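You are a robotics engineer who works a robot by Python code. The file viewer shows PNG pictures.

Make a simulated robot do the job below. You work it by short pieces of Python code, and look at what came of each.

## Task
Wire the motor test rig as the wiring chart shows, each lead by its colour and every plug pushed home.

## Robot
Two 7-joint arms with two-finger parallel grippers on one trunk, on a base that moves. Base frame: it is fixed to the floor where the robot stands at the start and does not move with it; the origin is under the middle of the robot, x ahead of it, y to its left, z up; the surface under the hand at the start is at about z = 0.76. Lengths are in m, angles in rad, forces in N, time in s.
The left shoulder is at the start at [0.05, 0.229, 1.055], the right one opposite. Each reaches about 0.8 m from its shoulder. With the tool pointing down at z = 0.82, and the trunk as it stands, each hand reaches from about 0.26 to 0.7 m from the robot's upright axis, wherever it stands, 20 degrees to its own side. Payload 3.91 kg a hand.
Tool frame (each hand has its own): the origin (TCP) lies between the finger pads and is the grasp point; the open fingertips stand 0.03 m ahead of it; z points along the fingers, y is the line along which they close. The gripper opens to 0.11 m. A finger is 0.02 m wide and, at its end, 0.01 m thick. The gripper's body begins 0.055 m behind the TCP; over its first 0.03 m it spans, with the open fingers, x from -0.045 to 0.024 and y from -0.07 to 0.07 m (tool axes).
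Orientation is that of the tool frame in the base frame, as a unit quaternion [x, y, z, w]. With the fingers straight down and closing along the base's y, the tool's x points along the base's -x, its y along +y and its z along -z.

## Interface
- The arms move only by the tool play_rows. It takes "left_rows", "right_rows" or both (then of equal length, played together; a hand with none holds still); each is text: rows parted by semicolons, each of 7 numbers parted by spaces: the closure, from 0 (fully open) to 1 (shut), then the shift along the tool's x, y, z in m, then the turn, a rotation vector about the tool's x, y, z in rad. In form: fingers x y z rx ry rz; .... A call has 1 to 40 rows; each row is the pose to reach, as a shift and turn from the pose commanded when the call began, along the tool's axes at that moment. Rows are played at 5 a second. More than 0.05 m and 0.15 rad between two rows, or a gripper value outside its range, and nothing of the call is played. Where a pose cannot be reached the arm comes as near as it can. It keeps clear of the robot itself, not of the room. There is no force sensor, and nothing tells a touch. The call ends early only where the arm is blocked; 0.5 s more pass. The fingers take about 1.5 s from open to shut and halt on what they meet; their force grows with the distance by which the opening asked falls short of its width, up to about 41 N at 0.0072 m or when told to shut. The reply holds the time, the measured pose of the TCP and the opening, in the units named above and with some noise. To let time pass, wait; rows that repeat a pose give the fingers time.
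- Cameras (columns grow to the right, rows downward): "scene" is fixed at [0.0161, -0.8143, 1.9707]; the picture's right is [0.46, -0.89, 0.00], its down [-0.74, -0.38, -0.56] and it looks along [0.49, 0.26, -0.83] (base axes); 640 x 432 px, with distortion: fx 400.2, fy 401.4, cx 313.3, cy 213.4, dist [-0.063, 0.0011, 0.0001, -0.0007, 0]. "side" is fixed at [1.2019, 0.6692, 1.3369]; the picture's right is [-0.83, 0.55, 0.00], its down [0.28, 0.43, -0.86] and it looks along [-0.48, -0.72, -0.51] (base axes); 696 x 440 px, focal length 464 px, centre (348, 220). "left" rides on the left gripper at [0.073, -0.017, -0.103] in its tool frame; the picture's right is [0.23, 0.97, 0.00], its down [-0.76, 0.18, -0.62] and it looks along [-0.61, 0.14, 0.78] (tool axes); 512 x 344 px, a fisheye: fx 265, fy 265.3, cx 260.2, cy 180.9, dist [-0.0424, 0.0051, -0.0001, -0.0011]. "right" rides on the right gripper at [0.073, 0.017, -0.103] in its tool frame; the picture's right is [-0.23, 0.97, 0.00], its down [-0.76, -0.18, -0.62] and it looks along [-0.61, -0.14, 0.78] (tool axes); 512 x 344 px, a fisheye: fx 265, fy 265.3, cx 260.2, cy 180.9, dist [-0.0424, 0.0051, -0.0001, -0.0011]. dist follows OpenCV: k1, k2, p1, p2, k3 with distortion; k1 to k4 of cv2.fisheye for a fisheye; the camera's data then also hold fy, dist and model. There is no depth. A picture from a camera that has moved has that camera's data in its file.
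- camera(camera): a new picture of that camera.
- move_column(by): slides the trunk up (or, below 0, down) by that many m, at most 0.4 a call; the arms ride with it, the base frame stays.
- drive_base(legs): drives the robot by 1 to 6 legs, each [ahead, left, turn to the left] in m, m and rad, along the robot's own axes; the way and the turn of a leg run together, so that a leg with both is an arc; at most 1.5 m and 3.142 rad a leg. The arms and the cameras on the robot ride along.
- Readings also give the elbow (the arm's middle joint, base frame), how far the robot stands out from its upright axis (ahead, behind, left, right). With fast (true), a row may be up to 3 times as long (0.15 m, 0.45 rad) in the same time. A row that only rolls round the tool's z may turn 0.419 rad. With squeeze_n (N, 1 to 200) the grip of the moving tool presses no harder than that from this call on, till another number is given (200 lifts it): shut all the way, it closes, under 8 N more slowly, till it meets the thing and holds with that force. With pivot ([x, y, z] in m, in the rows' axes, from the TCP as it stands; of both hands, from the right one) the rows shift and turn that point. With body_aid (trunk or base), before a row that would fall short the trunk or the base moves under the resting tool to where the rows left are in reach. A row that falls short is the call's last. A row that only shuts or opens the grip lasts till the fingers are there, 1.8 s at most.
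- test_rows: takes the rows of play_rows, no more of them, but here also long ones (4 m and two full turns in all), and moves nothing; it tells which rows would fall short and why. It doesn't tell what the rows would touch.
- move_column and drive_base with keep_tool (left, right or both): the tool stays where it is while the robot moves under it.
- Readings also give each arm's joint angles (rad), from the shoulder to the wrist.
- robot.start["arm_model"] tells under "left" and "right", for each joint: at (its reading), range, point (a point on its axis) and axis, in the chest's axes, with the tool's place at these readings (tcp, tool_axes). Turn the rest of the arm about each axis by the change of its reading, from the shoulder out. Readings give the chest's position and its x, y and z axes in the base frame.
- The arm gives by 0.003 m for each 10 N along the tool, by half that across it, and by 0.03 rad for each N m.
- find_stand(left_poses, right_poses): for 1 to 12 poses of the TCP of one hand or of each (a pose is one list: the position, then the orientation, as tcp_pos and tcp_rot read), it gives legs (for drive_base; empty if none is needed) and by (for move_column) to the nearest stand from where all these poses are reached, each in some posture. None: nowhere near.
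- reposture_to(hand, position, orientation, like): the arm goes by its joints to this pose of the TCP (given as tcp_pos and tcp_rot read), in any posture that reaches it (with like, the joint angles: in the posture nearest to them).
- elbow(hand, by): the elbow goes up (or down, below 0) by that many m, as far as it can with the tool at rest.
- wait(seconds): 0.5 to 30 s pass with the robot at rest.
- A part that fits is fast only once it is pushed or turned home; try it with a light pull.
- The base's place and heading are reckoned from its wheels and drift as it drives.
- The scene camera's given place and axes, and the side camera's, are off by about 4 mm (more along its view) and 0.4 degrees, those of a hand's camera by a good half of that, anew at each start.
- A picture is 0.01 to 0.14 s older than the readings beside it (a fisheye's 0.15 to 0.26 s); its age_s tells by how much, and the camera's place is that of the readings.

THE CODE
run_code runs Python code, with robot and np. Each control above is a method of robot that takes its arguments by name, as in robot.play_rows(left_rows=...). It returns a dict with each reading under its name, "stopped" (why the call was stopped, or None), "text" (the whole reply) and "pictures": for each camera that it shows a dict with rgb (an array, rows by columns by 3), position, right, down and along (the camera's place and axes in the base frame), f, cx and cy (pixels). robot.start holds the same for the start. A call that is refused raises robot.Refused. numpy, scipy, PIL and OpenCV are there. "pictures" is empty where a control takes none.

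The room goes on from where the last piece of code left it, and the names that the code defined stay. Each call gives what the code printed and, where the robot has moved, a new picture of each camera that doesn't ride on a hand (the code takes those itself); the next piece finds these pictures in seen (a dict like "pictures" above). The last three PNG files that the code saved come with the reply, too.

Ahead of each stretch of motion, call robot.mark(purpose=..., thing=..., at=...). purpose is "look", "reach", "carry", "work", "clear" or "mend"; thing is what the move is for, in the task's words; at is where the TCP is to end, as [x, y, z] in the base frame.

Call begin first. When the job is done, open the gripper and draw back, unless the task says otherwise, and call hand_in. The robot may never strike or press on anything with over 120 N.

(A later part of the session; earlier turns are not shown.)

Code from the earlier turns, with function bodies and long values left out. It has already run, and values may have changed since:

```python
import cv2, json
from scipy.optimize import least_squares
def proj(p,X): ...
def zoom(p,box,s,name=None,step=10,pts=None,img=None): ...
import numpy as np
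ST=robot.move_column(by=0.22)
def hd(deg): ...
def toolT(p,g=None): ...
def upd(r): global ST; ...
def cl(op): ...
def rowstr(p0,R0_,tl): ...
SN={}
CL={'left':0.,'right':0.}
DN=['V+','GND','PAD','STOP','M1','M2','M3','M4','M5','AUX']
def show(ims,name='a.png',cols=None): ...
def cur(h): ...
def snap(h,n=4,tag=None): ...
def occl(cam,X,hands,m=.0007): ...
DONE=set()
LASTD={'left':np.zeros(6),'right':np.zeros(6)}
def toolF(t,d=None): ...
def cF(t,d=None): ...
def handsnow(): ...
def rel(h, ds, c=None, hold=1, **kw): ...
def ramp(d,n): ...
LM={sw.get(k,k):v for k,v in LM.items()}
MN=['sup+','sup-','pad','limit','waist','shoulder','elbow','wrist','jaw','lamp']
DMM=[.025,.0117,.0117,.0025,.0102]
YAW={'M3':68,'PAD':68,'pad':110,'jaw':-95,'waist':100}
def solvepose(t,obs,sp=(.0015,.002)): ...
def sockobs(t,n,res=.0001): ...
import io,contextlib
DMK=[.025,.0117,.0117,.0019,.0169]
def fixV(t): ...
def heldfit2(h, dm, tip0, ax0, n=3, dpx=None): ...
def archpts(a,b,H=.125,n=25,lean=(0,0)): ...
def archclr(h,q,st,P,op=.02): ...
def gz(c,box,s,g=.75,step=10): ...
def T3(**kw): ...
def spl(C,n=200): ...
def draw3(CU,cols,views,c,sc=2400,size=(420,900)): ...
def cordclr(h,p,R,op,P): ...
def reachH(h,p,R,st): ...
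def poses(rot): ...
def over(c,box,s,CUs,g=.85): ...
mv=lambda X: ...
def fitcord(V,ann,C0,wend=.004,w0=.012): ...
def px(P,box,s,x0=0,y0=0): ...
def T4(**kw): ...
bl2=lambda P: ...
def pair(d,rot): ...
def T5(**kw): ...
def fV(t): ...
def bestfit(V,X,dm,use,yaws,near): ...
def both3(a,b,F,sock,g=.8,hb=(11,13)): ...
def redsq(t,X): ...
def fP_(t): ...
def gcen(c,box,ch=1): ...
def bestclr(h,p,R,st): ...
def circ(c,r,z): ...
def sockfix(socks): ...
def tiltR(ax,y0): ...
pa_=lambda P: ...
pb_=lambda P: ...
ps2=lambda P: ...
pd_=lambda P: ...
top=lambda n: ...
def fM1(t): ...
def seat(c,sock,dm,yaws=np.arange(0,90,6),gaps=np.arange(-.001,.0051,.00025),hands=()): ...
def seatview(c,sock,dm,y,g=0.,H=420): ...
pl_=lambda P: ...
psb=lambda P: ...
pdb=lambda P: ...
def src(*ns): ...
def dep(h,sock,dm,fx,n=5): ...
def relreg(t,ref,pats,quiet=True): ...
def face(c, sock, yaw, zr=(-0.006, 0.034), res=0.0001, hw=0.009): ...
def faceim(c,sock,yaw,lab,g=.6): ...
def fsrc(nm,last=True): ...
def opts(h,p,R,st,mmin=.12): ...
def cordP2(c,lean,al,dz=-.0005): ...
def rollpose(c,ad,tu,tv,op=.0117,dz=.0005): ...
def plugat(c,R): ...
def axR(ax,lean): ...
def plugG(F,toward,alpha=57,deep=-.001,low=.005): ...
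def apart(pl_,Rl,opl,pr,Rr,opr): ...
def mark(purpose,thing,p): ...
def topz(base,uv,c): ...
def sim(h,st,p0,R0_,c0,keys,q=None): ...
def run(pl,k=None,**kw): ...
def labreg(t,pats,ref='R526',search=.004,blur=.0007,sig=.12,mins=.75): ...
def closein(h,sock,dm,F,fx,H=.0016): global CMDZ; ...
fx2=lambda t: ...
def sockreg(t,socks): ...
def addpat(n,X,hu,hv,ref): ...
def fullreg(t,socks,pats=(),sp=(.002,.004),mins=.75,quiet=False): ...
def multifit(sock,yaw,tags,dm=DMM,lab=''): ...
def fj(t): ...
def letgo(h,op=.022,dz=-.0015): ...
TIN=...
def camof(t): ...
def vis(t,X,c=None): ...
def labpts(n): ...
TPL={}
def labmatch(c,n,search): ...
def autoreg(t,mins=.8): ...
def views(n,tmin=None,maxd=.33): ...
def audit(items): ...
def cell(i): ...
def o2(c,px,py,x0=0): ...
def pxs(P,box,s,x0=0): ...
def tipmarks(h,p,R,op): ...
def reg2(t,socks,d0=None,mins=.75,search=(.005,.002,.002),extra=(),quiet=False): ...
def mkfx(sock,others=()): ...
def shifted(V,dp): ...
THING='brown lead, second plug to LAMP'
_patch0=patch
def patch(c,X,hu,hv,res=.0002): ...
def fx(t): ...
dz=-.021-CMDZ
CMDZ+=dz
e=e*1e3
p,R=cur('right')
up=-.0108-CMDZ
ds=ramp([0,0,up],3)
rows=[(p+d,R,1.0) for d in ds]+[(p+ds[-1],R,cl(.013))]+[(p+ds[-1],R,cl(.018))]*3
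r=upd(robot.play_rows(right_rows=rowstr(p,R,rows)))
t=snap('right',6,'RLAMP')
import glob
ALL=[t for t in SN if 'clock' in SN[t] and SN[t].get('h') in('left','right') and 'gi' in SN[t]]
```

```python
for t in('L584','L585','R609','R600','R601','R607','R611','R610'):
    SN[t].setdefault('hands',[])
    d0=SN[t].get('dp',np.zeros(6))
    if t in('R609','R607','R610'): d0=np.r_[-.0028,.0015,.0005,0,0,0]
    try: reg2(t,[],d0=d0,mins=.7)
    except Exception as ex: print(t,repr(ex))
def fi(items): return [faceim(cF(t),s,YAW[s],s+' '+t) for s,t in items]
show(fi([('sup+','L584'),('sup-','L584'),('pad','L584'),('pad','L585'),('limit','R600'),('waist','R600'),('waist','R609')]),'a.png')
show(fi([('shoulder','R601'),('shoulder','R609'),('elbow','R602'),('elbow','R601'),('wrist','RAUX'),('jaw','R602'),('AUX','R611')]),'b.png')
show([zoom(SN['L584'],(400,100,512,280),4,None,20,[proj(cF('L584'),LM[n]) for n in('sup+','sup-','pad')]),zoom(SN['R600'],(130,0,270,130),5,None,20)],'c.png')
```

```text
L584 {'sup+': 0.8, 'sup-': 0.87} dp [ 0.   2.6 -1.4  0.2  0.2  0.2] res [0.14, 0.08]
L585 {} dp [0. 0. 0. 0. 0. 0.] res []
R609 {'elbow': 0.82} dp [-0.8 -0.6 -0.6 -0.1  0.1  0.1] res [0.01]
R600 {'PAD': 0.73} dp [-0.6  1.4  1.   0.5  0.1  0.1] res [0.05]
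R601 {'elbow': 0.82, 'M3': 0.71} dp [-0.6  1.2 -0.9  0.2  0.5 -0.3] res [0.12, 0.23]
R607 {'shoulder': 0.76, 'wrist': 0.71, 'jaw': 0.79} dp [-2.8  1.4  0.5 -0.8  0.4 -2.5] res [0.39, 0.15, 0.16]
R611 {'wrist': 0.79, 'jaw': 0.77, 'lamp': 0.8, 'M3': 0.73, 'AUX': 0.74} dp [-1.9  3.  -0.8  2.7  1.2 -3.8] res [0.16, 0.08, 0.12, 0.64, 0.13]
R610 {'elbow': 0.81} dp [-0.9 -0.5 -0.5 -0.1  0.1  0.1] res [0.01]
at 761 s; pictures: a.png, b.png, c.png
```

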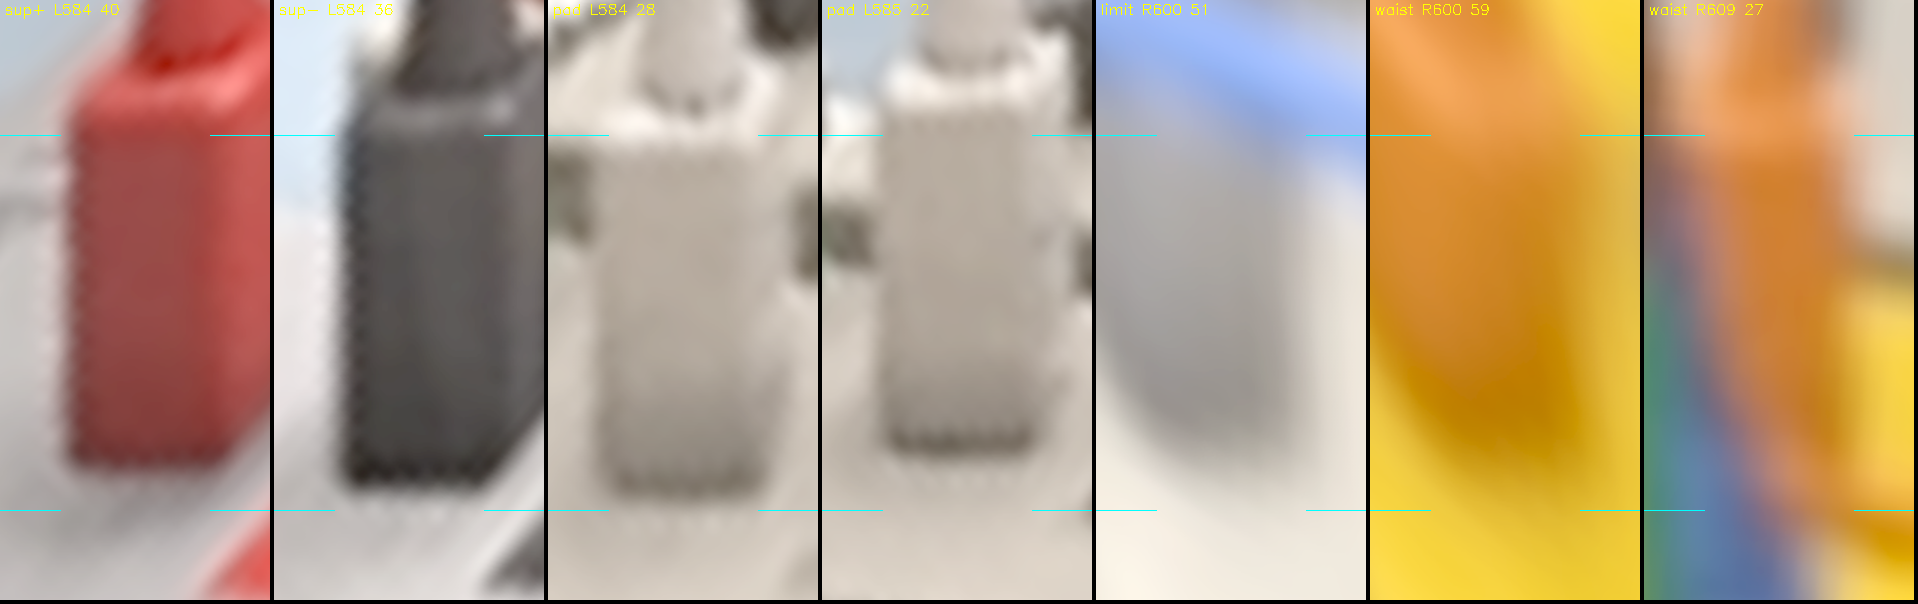

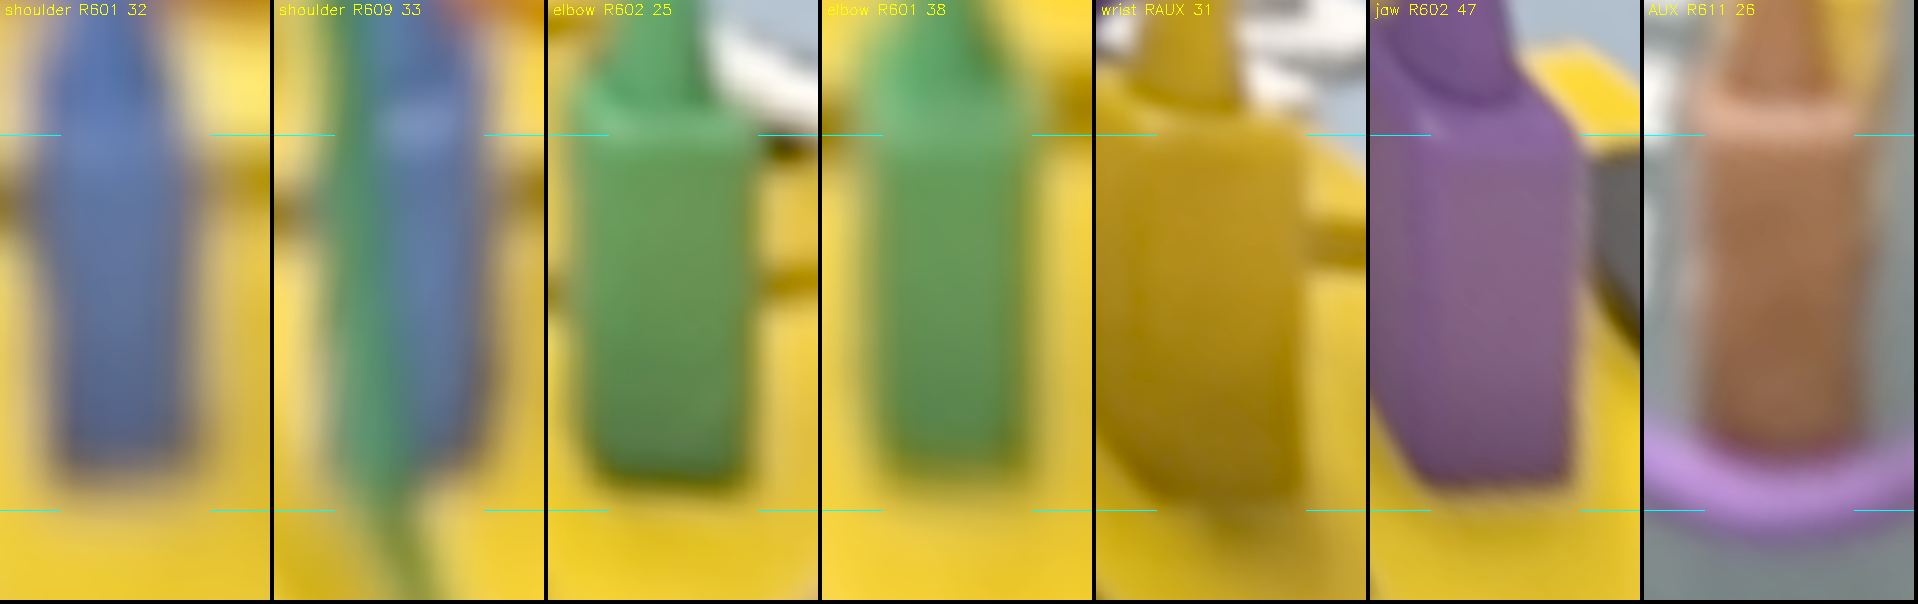

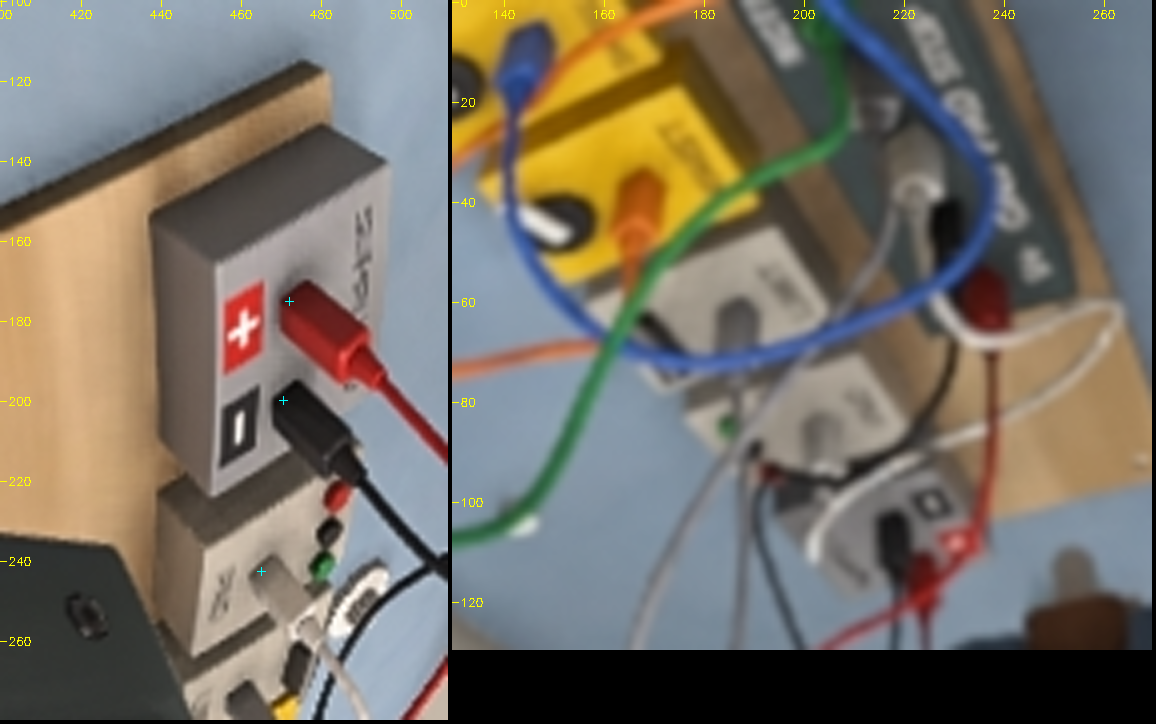

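```python
T_=[t for t in ALL if 466<SN[t]['clock']<500];print([(t,round(SN[t]['clock'],1),SN[t]['op']) for t in T_])
ii=[i for i in range(200,400) if "'sup+'" in cell(i) and 'plugin1(' in cell(i)];print(ii)
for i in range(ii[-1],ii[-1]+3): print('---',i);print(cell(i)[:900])
ims=[]
for t in T_:
    if t[0]=='L' and np.linalg.norm(camof(t)['position']-LM['sup+'])<.25:
        SN[t].setdefault('hands',[]);reg2(t,[],d0=SN[t].get('dp',np.zeros(6)),mins=.7);ims.append(faceim(cF(t),'sup+',98,t))
show(ims[-7:],'a.png')
```

```text
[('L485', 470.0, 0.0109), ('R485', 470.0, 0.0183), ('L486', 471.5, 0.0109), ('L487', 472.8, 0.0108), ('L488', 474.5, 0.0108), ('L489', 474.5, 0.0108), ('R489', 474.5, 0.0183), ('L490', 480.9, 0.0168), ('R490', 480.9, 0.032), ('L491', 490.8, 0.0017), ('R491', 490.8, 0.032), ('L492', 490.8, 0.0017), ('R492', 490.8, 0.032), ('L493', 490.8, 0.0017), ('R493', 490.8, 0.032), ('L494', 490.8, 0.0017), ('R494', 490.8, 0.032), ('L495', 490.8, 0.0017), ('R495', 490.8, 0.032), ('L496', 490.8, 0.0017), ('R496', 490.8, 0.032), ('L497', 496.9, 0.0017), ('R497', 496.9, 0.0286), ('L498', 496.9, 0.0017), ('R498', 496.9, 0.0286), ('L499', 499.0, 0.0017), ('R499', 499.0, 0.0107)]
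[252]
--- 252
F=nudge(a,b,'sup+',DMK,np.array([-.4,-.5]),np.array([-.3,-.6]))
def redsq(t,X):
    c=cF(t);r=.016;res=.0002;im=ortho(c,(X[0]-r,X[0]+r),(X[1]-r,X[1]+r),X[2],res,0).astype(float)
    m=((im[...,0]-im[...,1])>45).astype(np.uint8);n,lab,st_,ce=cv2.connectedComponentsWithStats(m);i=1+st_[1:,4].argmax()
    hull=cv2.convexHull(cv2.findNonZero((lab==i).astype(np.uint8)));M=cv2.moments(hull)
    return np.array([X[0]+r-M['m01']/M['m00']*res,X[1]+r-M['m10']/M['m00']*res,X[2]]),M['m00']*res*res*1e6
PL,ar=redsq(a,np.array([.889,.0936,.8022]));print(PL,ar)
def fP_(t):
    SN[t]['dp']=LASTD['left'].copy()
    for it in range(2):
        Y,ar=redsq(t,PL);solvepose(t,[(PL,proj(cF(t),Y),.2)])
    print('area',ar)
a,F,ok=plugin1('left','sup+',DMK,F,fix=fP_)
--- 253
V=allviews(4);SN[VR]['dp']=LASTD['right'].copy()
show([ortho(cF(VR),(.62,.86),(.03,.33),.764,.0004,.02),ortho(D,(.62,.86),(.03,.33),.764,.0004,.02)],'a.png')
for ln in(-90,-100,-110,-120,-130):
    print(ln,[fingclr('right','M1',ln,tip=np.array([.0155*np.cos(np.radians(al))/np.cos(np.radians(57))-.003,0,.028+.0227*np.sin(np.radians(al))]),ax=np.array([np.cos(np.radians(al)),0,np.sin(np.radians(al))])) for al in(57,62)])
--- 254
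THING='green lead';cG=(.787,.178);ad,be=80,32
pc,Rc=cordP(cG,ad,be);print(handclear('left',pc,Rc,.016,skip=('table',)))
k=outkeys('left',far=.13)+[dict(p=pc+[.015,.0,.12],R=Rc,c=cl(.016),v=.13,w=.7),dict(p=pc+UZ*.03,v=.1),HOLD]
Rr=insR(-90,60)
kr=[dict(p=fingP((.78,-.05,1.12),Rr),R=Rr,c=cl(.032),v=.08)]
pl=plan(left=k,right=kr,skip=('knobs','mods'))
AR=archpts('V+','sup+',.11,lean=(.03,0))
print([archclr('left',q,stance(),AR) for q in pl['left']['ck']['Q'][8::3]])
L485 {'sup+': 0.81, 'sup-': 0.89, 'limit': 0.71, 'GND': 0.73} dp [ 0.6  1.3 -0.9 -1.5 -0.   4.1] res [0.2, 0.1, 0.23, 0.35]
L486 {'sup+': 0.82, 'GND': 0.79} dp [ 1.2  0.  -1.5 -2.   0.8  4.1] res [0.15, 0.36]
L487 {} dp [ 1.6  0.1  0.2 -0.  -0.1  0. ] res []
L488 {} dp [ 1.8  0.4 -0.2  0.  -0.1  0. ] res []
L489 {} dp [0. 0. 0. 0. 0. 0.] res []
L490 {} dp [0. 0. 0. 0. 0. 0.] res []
at 761 s; pictures: a.png
```

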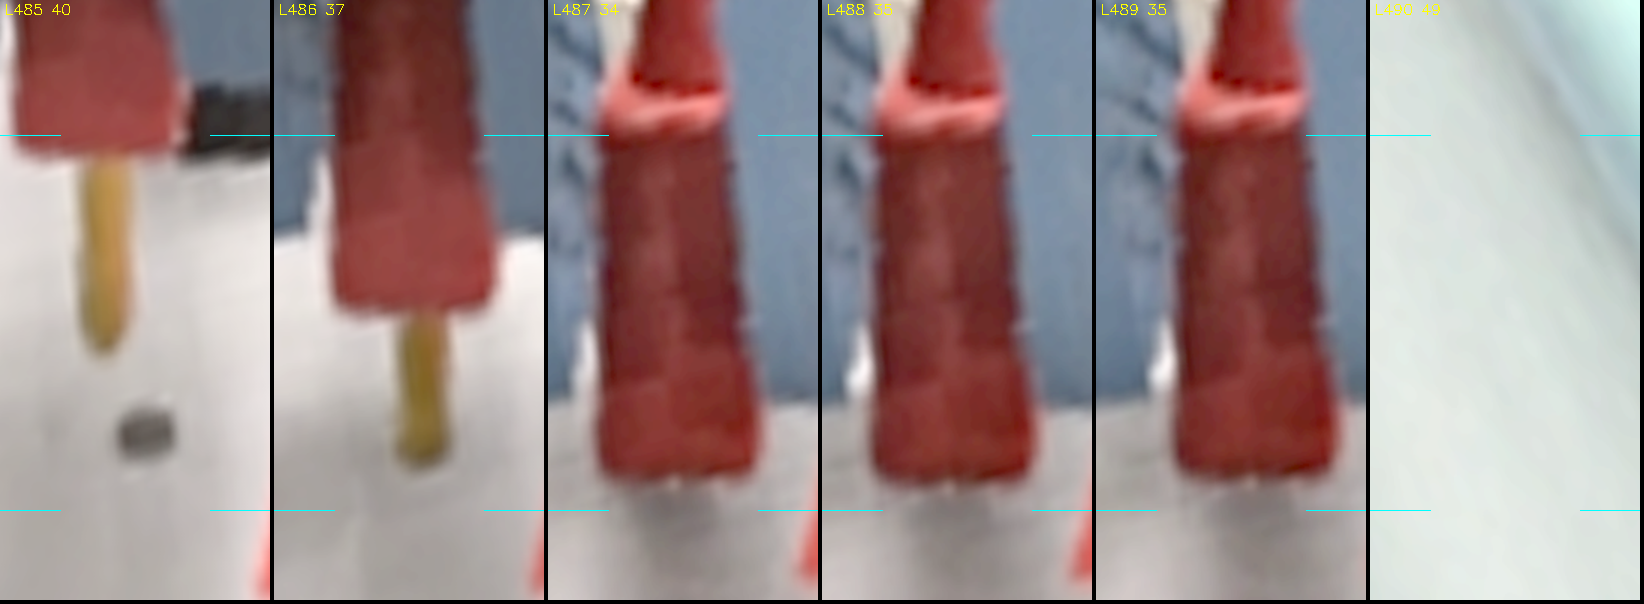

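```python
def seq(n,w=16):
    L=[t for t in ALL if TIN[n]-w<SN[t]['clock']<TIN[n]+3 and np.linalg.norm(camof(t)['position']-LM[n])<.2];return sorted(L,key=lambda t:SN[t]['clock'])
for n in('pad','PAD','waist','M2','shoulder','limit','STOP','GND','sup-','V+','elbow','M1'):
    out=[]
    for t in seq(n):
        p,R=toolT(SN[t]);out.append((t,round(SN[t]['clock'],1),round((p+R[:,2]*.03-LM[n])[2]*1e3,1),SN[t]['op']))
    print(n,out)
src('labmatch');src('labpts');print({n:(TPL[n][0].round(4).tolist(),[getattr(x,'shape',x) for x in TPL[n][1:]]) for n in TPL});print(DMK)
```

```text
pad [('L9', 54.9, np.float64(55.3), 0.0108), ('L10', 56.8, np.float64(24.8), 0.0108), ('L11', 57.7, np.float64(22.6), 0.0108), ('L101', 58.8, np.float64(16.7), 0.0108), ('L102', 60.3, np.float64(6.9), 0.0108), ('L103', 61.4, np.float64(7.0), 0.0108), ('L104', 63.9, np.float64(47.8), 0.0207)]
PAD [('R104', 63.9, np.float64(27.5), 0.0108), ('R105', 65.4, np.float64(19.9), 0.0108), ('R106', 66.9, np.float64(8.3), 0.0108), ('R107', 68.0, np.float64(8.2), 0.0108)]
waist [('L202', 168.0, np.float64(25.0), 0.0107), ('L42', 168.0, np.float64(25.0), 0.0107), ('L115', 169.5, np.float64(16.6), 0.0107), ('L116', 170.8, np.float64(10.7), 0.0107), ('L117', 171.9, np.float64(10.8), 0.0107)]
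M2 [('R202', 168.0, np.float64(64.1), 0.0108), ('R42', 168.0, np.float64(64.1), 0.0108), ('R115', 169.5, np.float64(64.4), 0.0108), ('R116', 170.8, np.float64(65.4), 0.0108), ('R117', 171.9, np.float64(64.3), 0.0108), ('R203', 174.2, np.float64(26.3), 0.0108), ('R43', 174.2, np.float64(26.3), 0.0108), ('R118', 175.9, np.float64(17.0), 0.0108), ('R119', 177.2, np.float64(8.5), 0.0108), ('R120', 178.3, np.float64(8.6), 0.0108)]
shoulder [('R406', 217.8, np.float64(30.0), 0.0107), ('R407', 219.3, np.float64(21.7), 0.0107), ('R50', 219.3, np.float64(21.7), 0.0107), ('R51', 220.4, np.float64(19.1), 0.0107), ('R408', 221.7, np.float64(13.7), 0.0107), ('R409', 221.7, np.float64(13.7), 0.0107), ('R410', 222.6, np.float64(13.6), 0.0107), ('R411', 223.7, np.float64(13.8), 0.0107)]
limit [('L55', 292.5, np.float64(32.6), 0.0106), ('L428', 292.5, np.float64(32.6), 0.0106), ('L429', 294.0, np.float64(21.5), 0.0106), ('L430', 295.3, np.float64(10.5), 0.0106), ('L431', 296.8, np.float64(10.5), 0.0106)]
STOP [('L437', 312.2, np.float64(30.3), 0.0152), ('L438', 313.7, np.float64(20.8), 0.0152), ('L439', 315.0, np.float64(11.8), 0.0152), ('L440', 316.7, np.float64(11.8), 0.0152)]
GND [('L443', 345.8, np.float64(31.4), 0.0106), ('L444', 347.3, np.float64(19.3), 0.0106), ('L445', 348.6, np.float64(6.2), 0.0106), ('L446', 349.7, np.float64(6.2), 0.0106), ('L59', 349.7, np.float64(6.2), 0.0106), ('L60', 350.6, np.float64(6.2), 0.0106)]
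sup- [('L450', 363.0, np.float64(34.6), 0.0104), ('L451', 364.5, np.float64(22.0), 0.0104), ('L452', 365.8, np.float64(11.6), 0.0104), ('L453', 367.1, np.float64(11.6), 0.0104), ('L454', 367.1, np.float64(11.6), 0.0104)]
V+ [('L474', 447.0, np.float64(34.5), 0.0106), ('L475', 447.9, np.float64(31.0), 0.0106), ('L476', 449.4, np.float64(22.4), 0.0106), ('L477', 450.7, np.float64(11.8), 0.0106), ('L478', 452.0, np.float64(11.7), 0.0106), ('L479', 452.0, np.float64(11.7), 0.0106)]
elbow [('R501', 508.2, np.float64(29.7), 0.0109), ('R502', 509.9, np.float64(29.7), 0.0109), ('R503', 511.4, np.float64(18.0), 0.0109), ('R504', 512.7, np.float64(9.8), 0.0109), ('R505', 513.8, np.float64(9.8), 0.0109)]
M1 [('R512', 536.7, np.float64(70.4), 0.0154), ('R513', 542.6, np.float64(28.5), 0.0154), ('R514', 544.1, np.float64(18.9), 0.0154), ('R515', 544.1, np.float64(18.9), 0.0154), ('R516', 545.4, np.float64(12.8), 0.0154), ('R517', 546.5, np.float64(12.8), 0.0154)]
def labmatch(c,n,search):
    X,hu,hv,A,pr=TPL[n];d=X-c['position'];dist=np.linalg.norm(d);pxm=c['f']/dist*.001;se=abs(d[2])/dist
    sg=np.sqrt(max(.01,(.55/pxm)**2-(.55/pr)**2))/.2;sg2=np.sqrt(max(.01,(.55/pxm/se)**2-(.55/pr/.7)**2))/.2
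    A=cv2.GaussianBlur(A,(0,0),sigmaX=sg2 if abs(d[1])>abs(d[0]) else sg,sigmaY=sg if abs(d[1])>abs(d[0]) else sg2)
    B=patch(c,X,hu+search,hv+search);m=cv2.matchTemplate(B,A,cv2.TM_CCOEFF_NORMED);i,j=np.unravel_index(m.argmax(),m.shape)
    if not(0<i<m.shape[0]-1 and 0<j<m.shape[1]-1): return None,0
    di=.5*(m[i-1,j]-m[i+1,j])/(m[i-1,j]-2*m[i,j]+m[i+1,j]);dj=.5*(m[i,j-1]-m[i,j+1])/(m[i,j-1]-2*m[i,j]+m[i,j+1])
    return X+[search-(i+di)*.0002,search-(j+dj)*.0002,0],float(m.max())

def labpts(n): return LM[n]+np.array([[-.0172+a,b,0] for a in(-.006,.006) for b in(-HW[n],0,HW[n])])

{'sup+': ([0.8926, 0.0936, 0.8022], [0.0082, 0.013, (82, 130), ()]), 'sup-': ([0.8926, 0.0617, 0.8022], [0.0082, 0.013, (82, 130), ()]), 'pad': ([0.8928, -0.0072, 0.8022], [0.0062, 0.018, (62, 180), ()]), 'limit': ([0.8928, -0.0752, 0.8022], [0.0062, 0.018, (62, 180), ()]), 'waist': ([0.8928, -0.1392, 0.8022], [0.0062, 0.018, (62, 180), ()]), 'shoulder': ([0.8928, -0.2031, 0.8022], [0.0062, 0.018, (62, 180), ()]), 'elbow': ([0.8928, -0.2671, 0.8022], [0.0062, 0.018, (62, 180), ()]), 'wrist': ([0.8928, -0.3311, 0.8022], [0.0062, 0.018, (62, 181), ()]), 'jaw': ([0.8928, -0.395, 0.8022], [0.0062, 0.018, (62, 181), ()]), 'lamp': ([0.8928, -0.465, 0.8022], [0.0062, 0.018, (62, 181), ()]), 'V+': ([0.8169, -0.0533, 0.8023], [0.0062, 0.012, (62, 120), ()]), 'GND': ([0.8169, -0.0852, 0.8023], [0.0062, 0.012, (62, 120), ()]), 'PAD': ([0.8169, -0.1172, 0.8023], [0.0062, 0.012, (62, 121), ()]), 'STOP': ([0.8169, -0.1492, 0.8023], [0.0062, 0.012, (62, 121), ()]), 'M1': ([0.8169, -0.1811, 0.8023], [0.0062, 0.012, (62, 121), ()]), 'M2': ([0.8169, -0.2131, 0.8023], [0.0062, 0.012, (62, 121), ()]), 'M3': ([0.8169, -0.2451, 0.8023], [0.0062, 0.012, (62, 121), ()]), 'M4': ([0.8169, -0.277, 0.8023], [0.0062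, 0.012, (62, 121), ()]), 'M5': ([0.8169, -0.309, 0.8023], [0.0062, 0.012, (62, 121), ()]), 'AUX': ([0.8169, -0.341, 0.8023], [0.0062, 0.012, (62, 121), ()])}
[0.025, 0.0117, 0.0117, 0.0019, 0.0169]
at 761 s; pictures: none, as the robot has not moved
```

```python
hpatch=patch;patch=_patch0
def grid(X,hu,hv,res=.0002):
    xs=np.arange(X[0]+hu,X[0]-hu,-res);ys=np.arange(X[1]+hv,X[1]-hv,-res);Yg,Xg=np.meshgrid(ys,xs);return np.stack([Xg,Yg,np.full_like(Xg,X[2])],-1)
def freemask(t,Xg):
    c=cF(t);m=~occl(c,Xg.reshape(-1,3),[(*toolF(t),SN[t]['op'])],m=.002);return m.reshape(Xg.shape[:2])
def hp(c,Xg,mask,res=.0002):
    uv=proj(c,Xg).astype(np.float32);A=np.log(cv2.remap(c['rgb'],uv[...,0],uv[...,1],cv2.INTER_CUBIC).astype(np.float32).mean(2)+5);w=mask.astype(np.float32)
    return (A-cv2.GaussianBlur(A*w,(0,0),.002/res)/(cv2.GaussianBlur(w,(0,0),.002/res)+1e-6))*w
def localreg(t,ref,n,se=.0025,X=None,hu=.007,hv=None):
    X=TPL[n][0] if X is None else X;hv=hv or TPL[n][2];SN[t]['dp']=SN[ref]['dp'].copy();k=int(round(se/.0002))
    for it in range(3):
        Xg=grid(X,hu+se,hv+se);mr=freemask(ref,Xg);mt=freemask(t,Xg);A=hp(cF(ref),Xg,mr);B=hp(cF(t),Xg,mt)
        M=(mr&cv2.erode(mt.astype(np.uint8),np.ones((7,7))).astype(bool))[k:-k,k:-k].astype(np.float32)
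        m=cv2.matchTemplate(B,np.ascontiguousarray(A[k:-k,k:-k]),cv2.TM_CCORR_NORMED,mask=M);m=np.nan_to_num(m);i,j=np.unravel_index(m.argmax(),m.shape)
        if not(0<i<m.shape[0]-1 and 0<j<m.shape[1]-1): return 0,M.mean()
        di=.5*(m[i-1,j]-m[i+1,j])/(m[i-1,j]-2*m[i,j]+m[i+1,j]);dj=.5*(m[i,j-1]-m[i,j+1])/(m[i,j-1]-2*m[i,j]+m[i,j+1])
        w=M*A[k:-k,k:-k]**2;Xc=(Xg[k:-k,k:-k]*w[...,None]).sum((0,1))/w.sum()
        Y=Xc+[(k-(i+di))*.0002,(k-(j+dj))*.0002,0];u=proj(cF(t),Y);d0=SN[ref]['dp']
        f=lambda x:np.r_[(proj(cF(t,x),Xc)-u)/.1,(x-d0)[:3]/.0015,(x-d0)[3:]/.001]
        SN[t]['dp']=least_squares(f,SN[t]['dp'],x_scale=.001).x
    return round(float(m.max()),2),round(float(M.mean()),2)
HOV={'pad':('L10','L103'),'PAD':('R104','R107'),'waist':('L202','L117'),'M2':('R203','R120'),'shoulder':('R406','R411'),'limit':('L428','L431'),'STOP':('L437','L440'),'GND':('L443','L446'),'sup-':('L450','L453'),'V+':('L474','L478'),'elbow':('R502','R505'),'M1':('R513','R517'),'sup+':('L485','L488')}
ims=[];refs=[];keepD={k:v.copy() for k,v in LASTD.items()}
for n,(ref,t) in HOV.items():
    SN[ref].setdefault('dp',np.zeros(6));SN[ref].setdefault('hands',[])
    for it in range(3):
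        with contextlib.redirect_stdout(io.StringIO()): solvepose(ref,[sockobs(ref,n)],sp=(.002,.002))
    sc=localreg(t,ref,n);x=toolT(SN[t])[1][:,0];yw=np.degrees(np.arctan2(x[1],x[0]));print(n,sc,'yaw %.0f'%yw,YAW[n],SN[t]['op'],((SN[t]['dp']-SN[ref]['dp'])*1e3).round(1))
    ims.append(faceim(cF(t),n,yw,n+' '+t));refs.append(faceim(cF(ref),n,yw,n+' '+ref)[300:])
LASTD.update(keepD)
show(ims[:7],'a.png');show(ims[7:],'b.png');show(refs,'c.png',7)
```

```text
pad (0.9, 0.5) yaw 110 110 0.0108 [ 1.3  0.3  0.2  0.  -0.   0. ]
PAD (0.97, 0.27) yaw -70 68 0.0108 [-1.1  0.2  1.   0.   0.   0. ]
waist (0.92, 0.6) yaw 100 100 0.0107 [-0.5 -0.7  0.9 -0.   0.   0. ]
M2 (0.98, 0.35) yaw -90 -90 0.0108 [-0.1  0.3  0.5  0.   0.  -0. ]
shoulder (0.97, 0.73) yaw -98 -98 0.0107 [-0.1  0.4  0.5  0.   0.  -0. ]
limit (0.97, 0.57) yaw 98 97.73135617305232 0.0106 [-0.5 -0.7  0.8 -0.   0.   0. ]
STOP (0.95, 0.4) yaw 88 59 0.0152 [-1.   0.8 -1.1  0.   0.  -0. ]
GND (0, np.float32(0.3426842)) yaw 98 98 0.0106 [0. 0. 0. 0. 0. 0.]
sup- (0.97, 0.66) yaw 100 100 0.0104 [ 0.3  0.   0.1 -0.  -0.   0. ]
V+ (0.97, 0.75) yaw 112 111.96622905056455 0.0106 [ 0.1  0.5 -0.6  0.  -0.  -0. ]
elbow (0.97, 0.63) yaw -97 -97.00008132004713 0.0109 [-1.4  0.4  0.5  0.   0.   0. ]
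M1 (0.95, 0.71) yaw -102 -102.04419372150464 0.0154 [-1.  -0.3 -0.7 -0.   0.   0. ]
sup+ (0.95, 0.69) yaw 98 97.9115368536993 0.0108 [ 0.5 -0.5  0.7 -0.  -0.   0. ]
at 761 s; pictures: a.png, b.png, c.png
```

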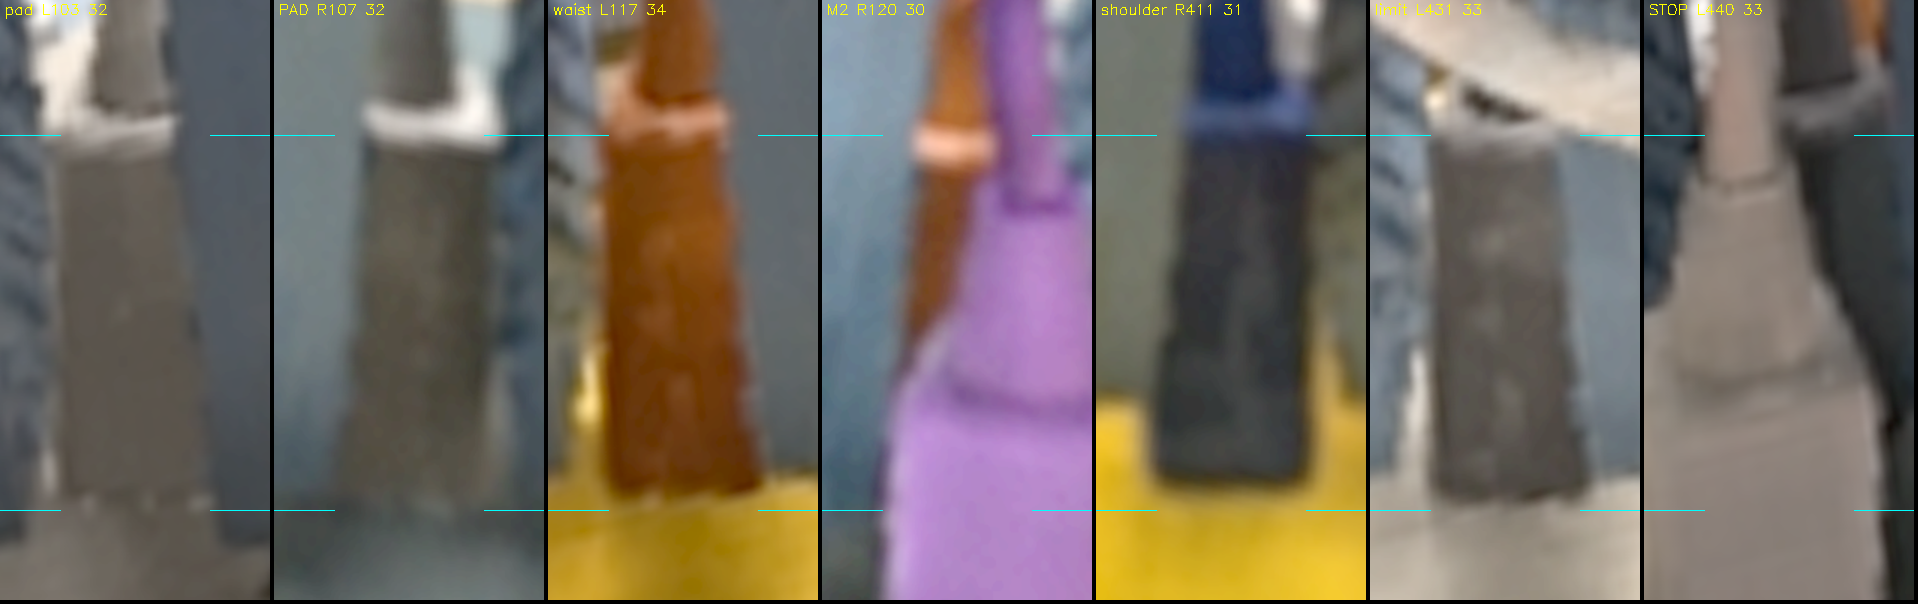

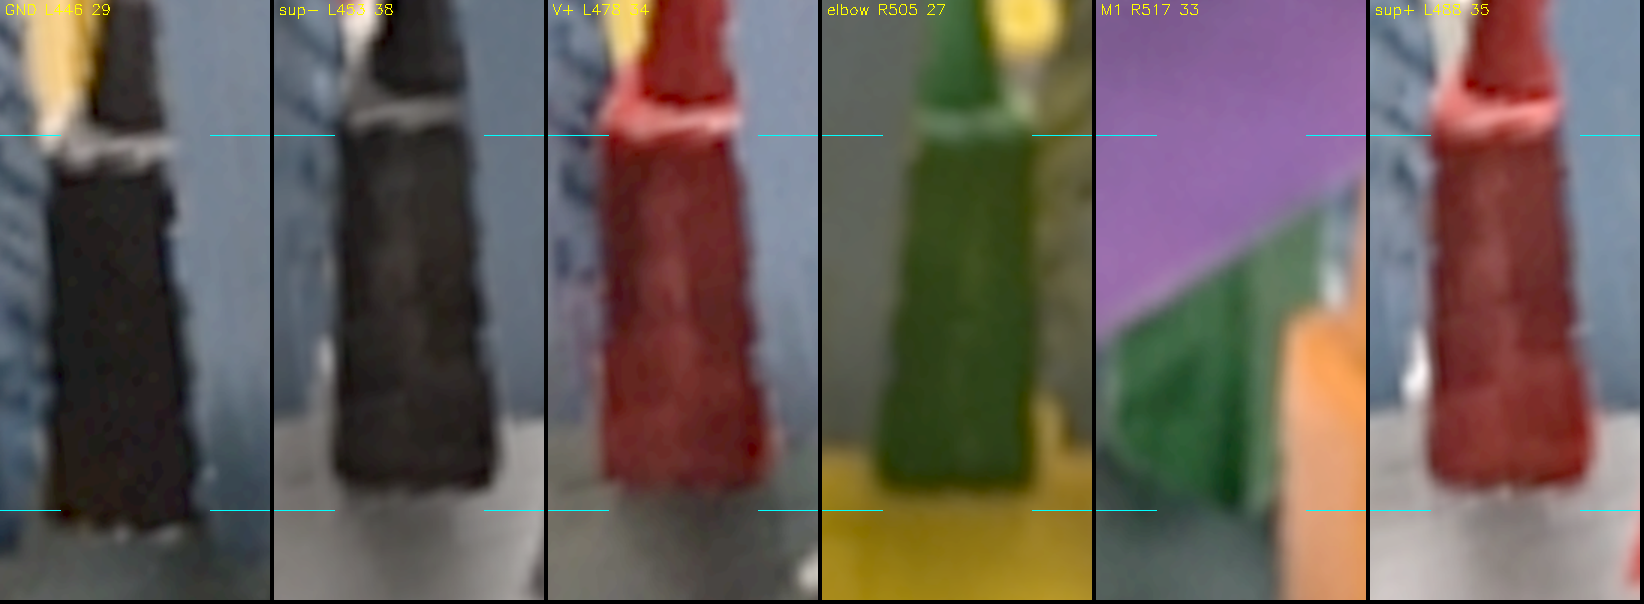

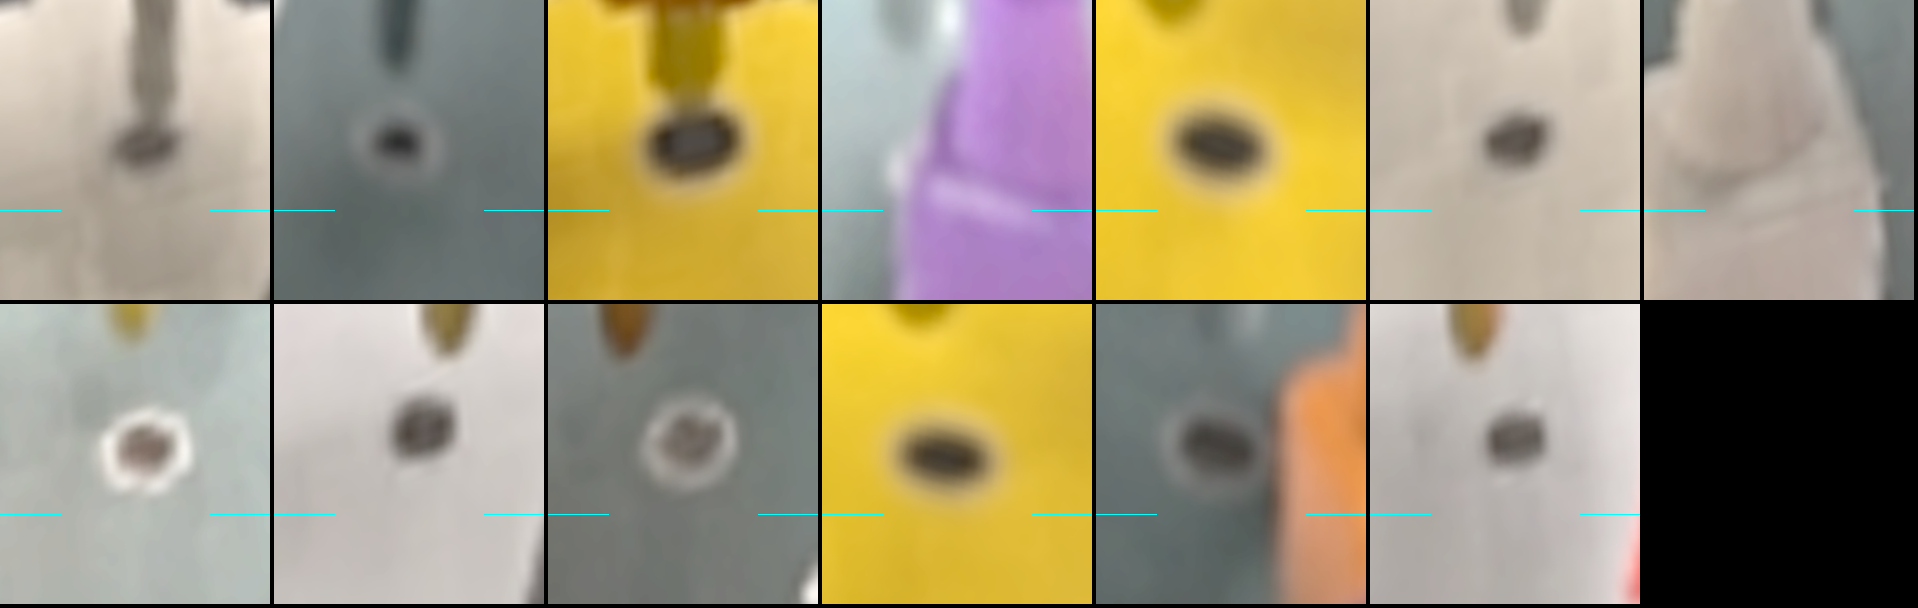

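```python
YAW['PAD']=110
for n in('limit','V+','GND','PAD','STOP','M1'):
    print(n,[(round(float(l[0]),2),l[1],int(l[2]),int(l[3])) for l in views(n,tmin=TIN[n]+2,maxd=.4)[:12]])
keepD={k:v.copy() for k,v in LASTD.items()}
def many(n,k=7,skip=()):
    ims=[]
    for l in [l for l in views(n,tmin=TIN[n]+2,maxd=.4) if l[1] not in skip][:k]:
        t=l[1];SN[t].setdefault('hands',[])
        try:
            reg2(t,[],d0=SN[t].get('dp',np.zeros(6)),mins=.78,quiet=True);c=cF(t);Y,sc=labmatch(c,n,.002) if vis(t,labpts(n),c) else (None,0)
            if Y is not None and sc>.7:
                with contextlib.redirect_stdout(io.StringIO()):
                    u=proj(c,Y);d0=SN[t]['dp'].copy();SN[t]['dp']=least_squares(lambda x:np.r_[(proj(cF(t,x),TPL[n][0])-u)/.1,(x-d0)[:3]/.001,(x-d0)[3:]/.001],d0,x_scale=.001).x
            ims.append(faceim(cF(t),n,YAW[n],'%s %s %s'%(n,t,'own' if sc>.7 else '-')))
        except Exception as ex: print(t,repr(ex))
    return ims
show(many('limit'),'a.png');show(many('V+'),'b.png');show(many('GND'),'c.png')
```

```text
limit [(1.56, 'L439', 315, 37), (1.31, 'L445', 348, 24), (1.27, 'L437', 312, 44), (1.24, 'L444', 347, 28), (1.15, 'L443', 345, 32), (0.82, 'R512', 536, 30), (0.67, 'R467', 422, 24), (0.47, 'L447', 355, 50), (0.45, 'L481', 460, 54), (0.44, 'R500', 502, 49), (0.33, 'R443', 345, 60), (0.29, 'R450', 363, 64)]
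V+ [(0.85, 'L486', 471, 19), (0.8, 'R512', 536, 29), (0.72, 'R504', 512, 11), (0.71, 'R502', 509, 14), (0.53, 'R518', 550, 38), (0.46, 'L480', 457, 51), (0.44, 'R500', 502, 48), (0.43, 'L481', 460, 56)]
GND [(0.86, 'R512', 536, 32), (0.82, 'L450', 363, 24), (0.79, 'R505', 513, 12), (0.77, 'R502', 509, 15), (0.76, 'L485', 470, 19), (0.76, 'R467', 422, 28), (0.62, 'R569', 677, 21), (0.47, 'L447', 355, 50), (0.47, 'L480', 457, 48), (0.45, 'L481', 460, 52), (0.23, 'R479', 452, 70)]
PAD [(1.58, 'L439', 315, 39), (1.45, 'L116', 170, 37), (1.29, 'L202', 168, 42), (1.27, 'L437', 312, 46), (1.21, 'L430', 295, 25), (1.09, 'L428', 292, 31), (1.05, 'R410', 222, 19), (1.02, 'L203', 174, 45), (1.01, 'R406', 217, 24), (0.9, 'R512', 536, 37), (0.87, 'R505', 513, 13), (0.84, 'R502', 509, 17)]
STOP [(1.04, 'L477', 450, 21), (0.97, 'L475', 447, 26), (0.96, 'R505', 513, 15), (0.94, 'R512', 536, 42), (0.92, 'R502', 509, 19), (0.77, 'R570', 679, 17), (0.7, 'R569', 677, 25), (0.7, 'R467', 422, 25), (0.68, 'R540', 601, 9), (0.67, 'R537', 596, 11), (0.6, 'R610', 747, 27), (0.49, 'L483', 462, 47)]
M1 [(0.84, 'R572', 681, 17), (0.75, 'R569', 677, 27), (0.74, 'R528', 569, 20), (0.74, 'R540', 601, 10), (0.72, 'R537', 596, 12), (0.64, 'R609', 746, 29), (0.57, 'R601', 731, 31), (0.47, 'R568', 672, 46)]
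at 761 s; pictures: a.png, b.png, c.png
```

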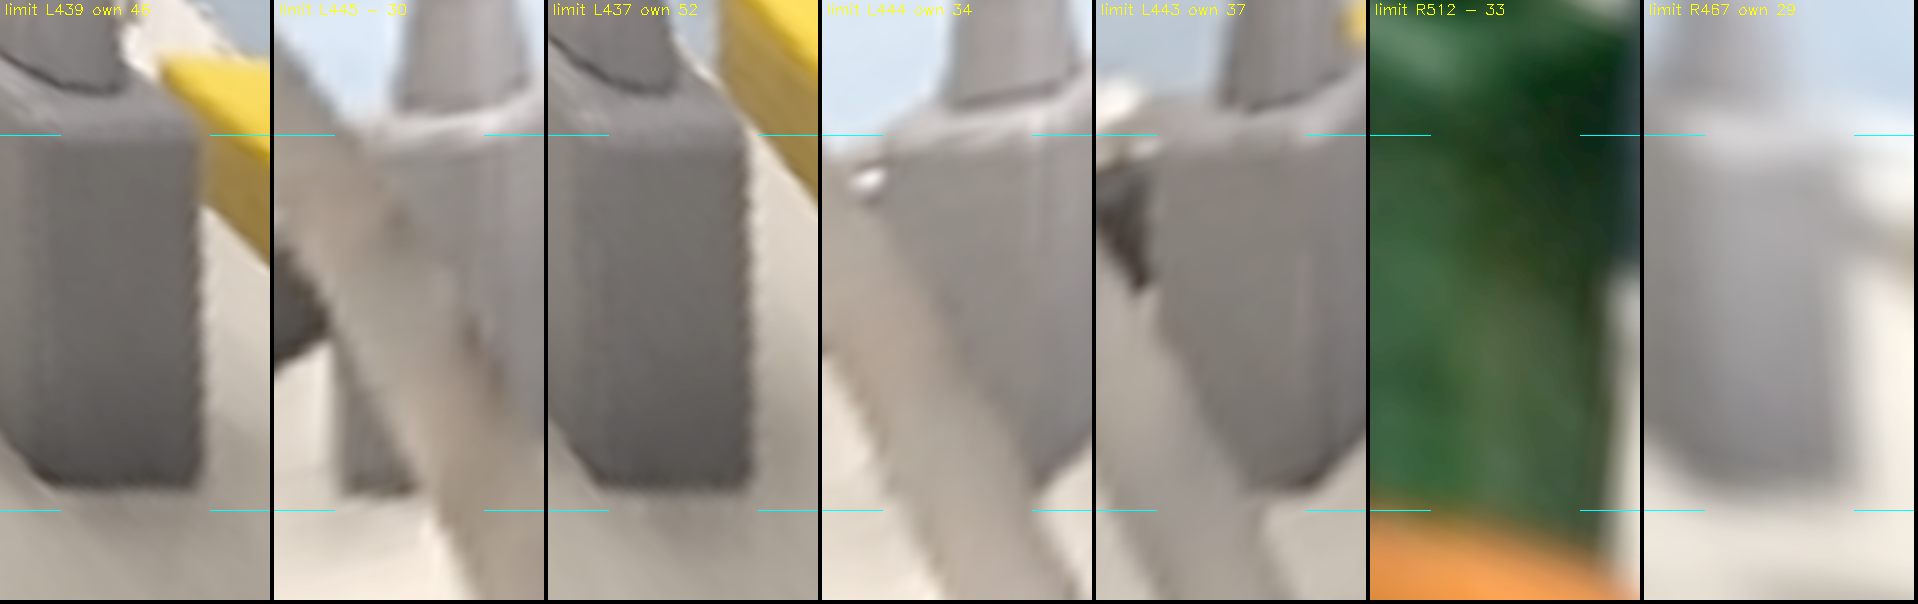

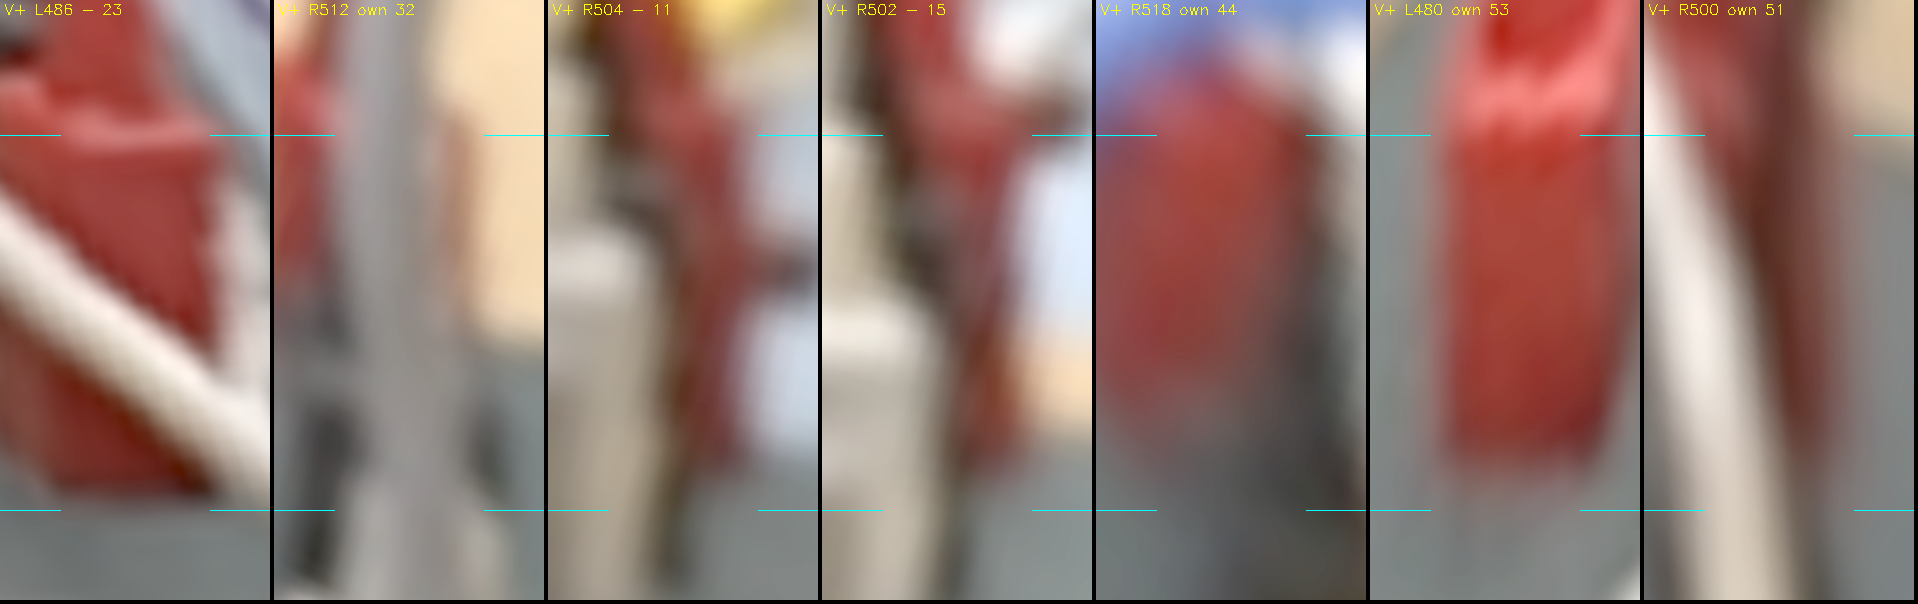

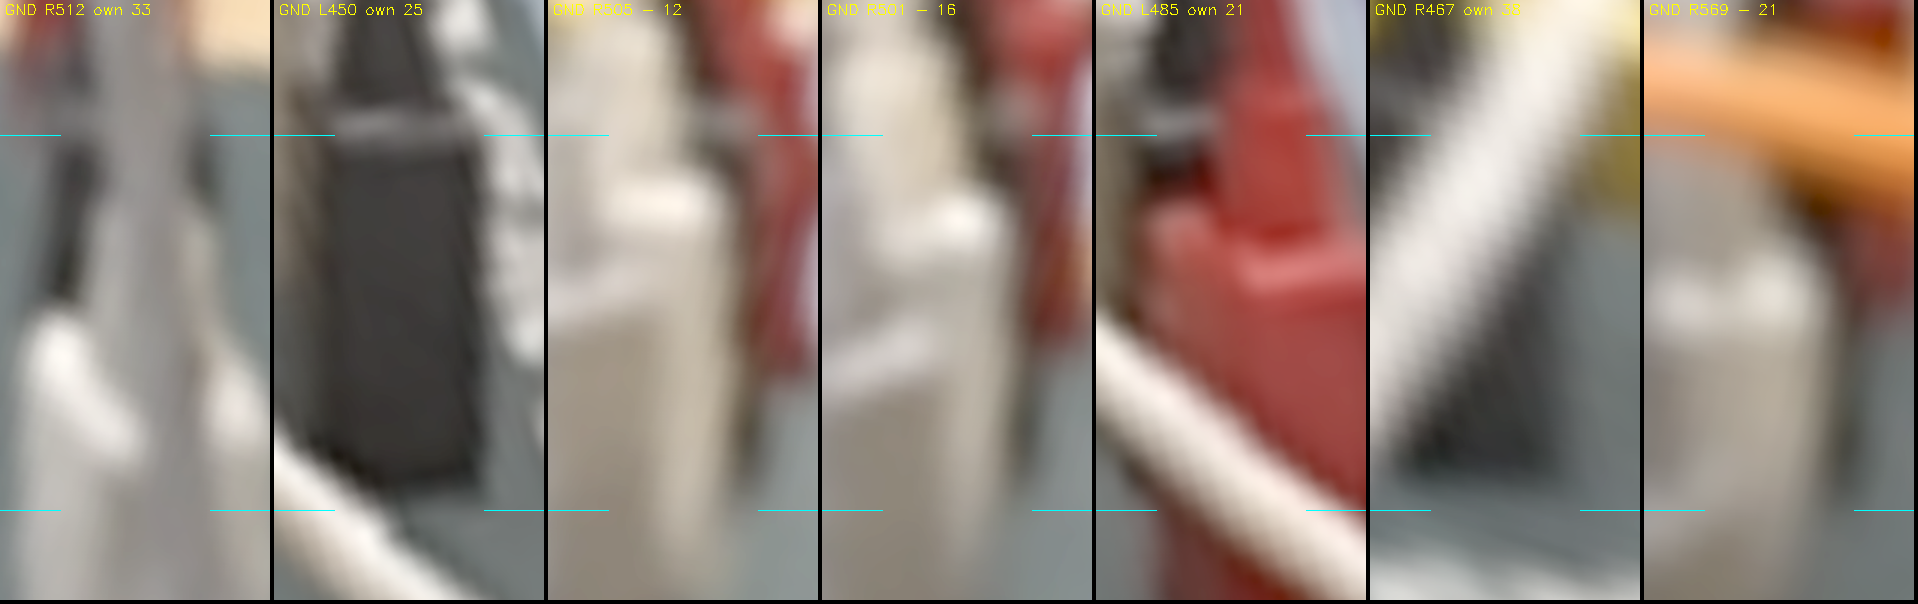

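```python
show(many('PAD'),'a.png');show(many('STOP'),'b.png');show(many('M1'),'c.png');LASTD.update(keepD)
```

```text
at 761 s; pictures: a.png, b.png, c.png
```

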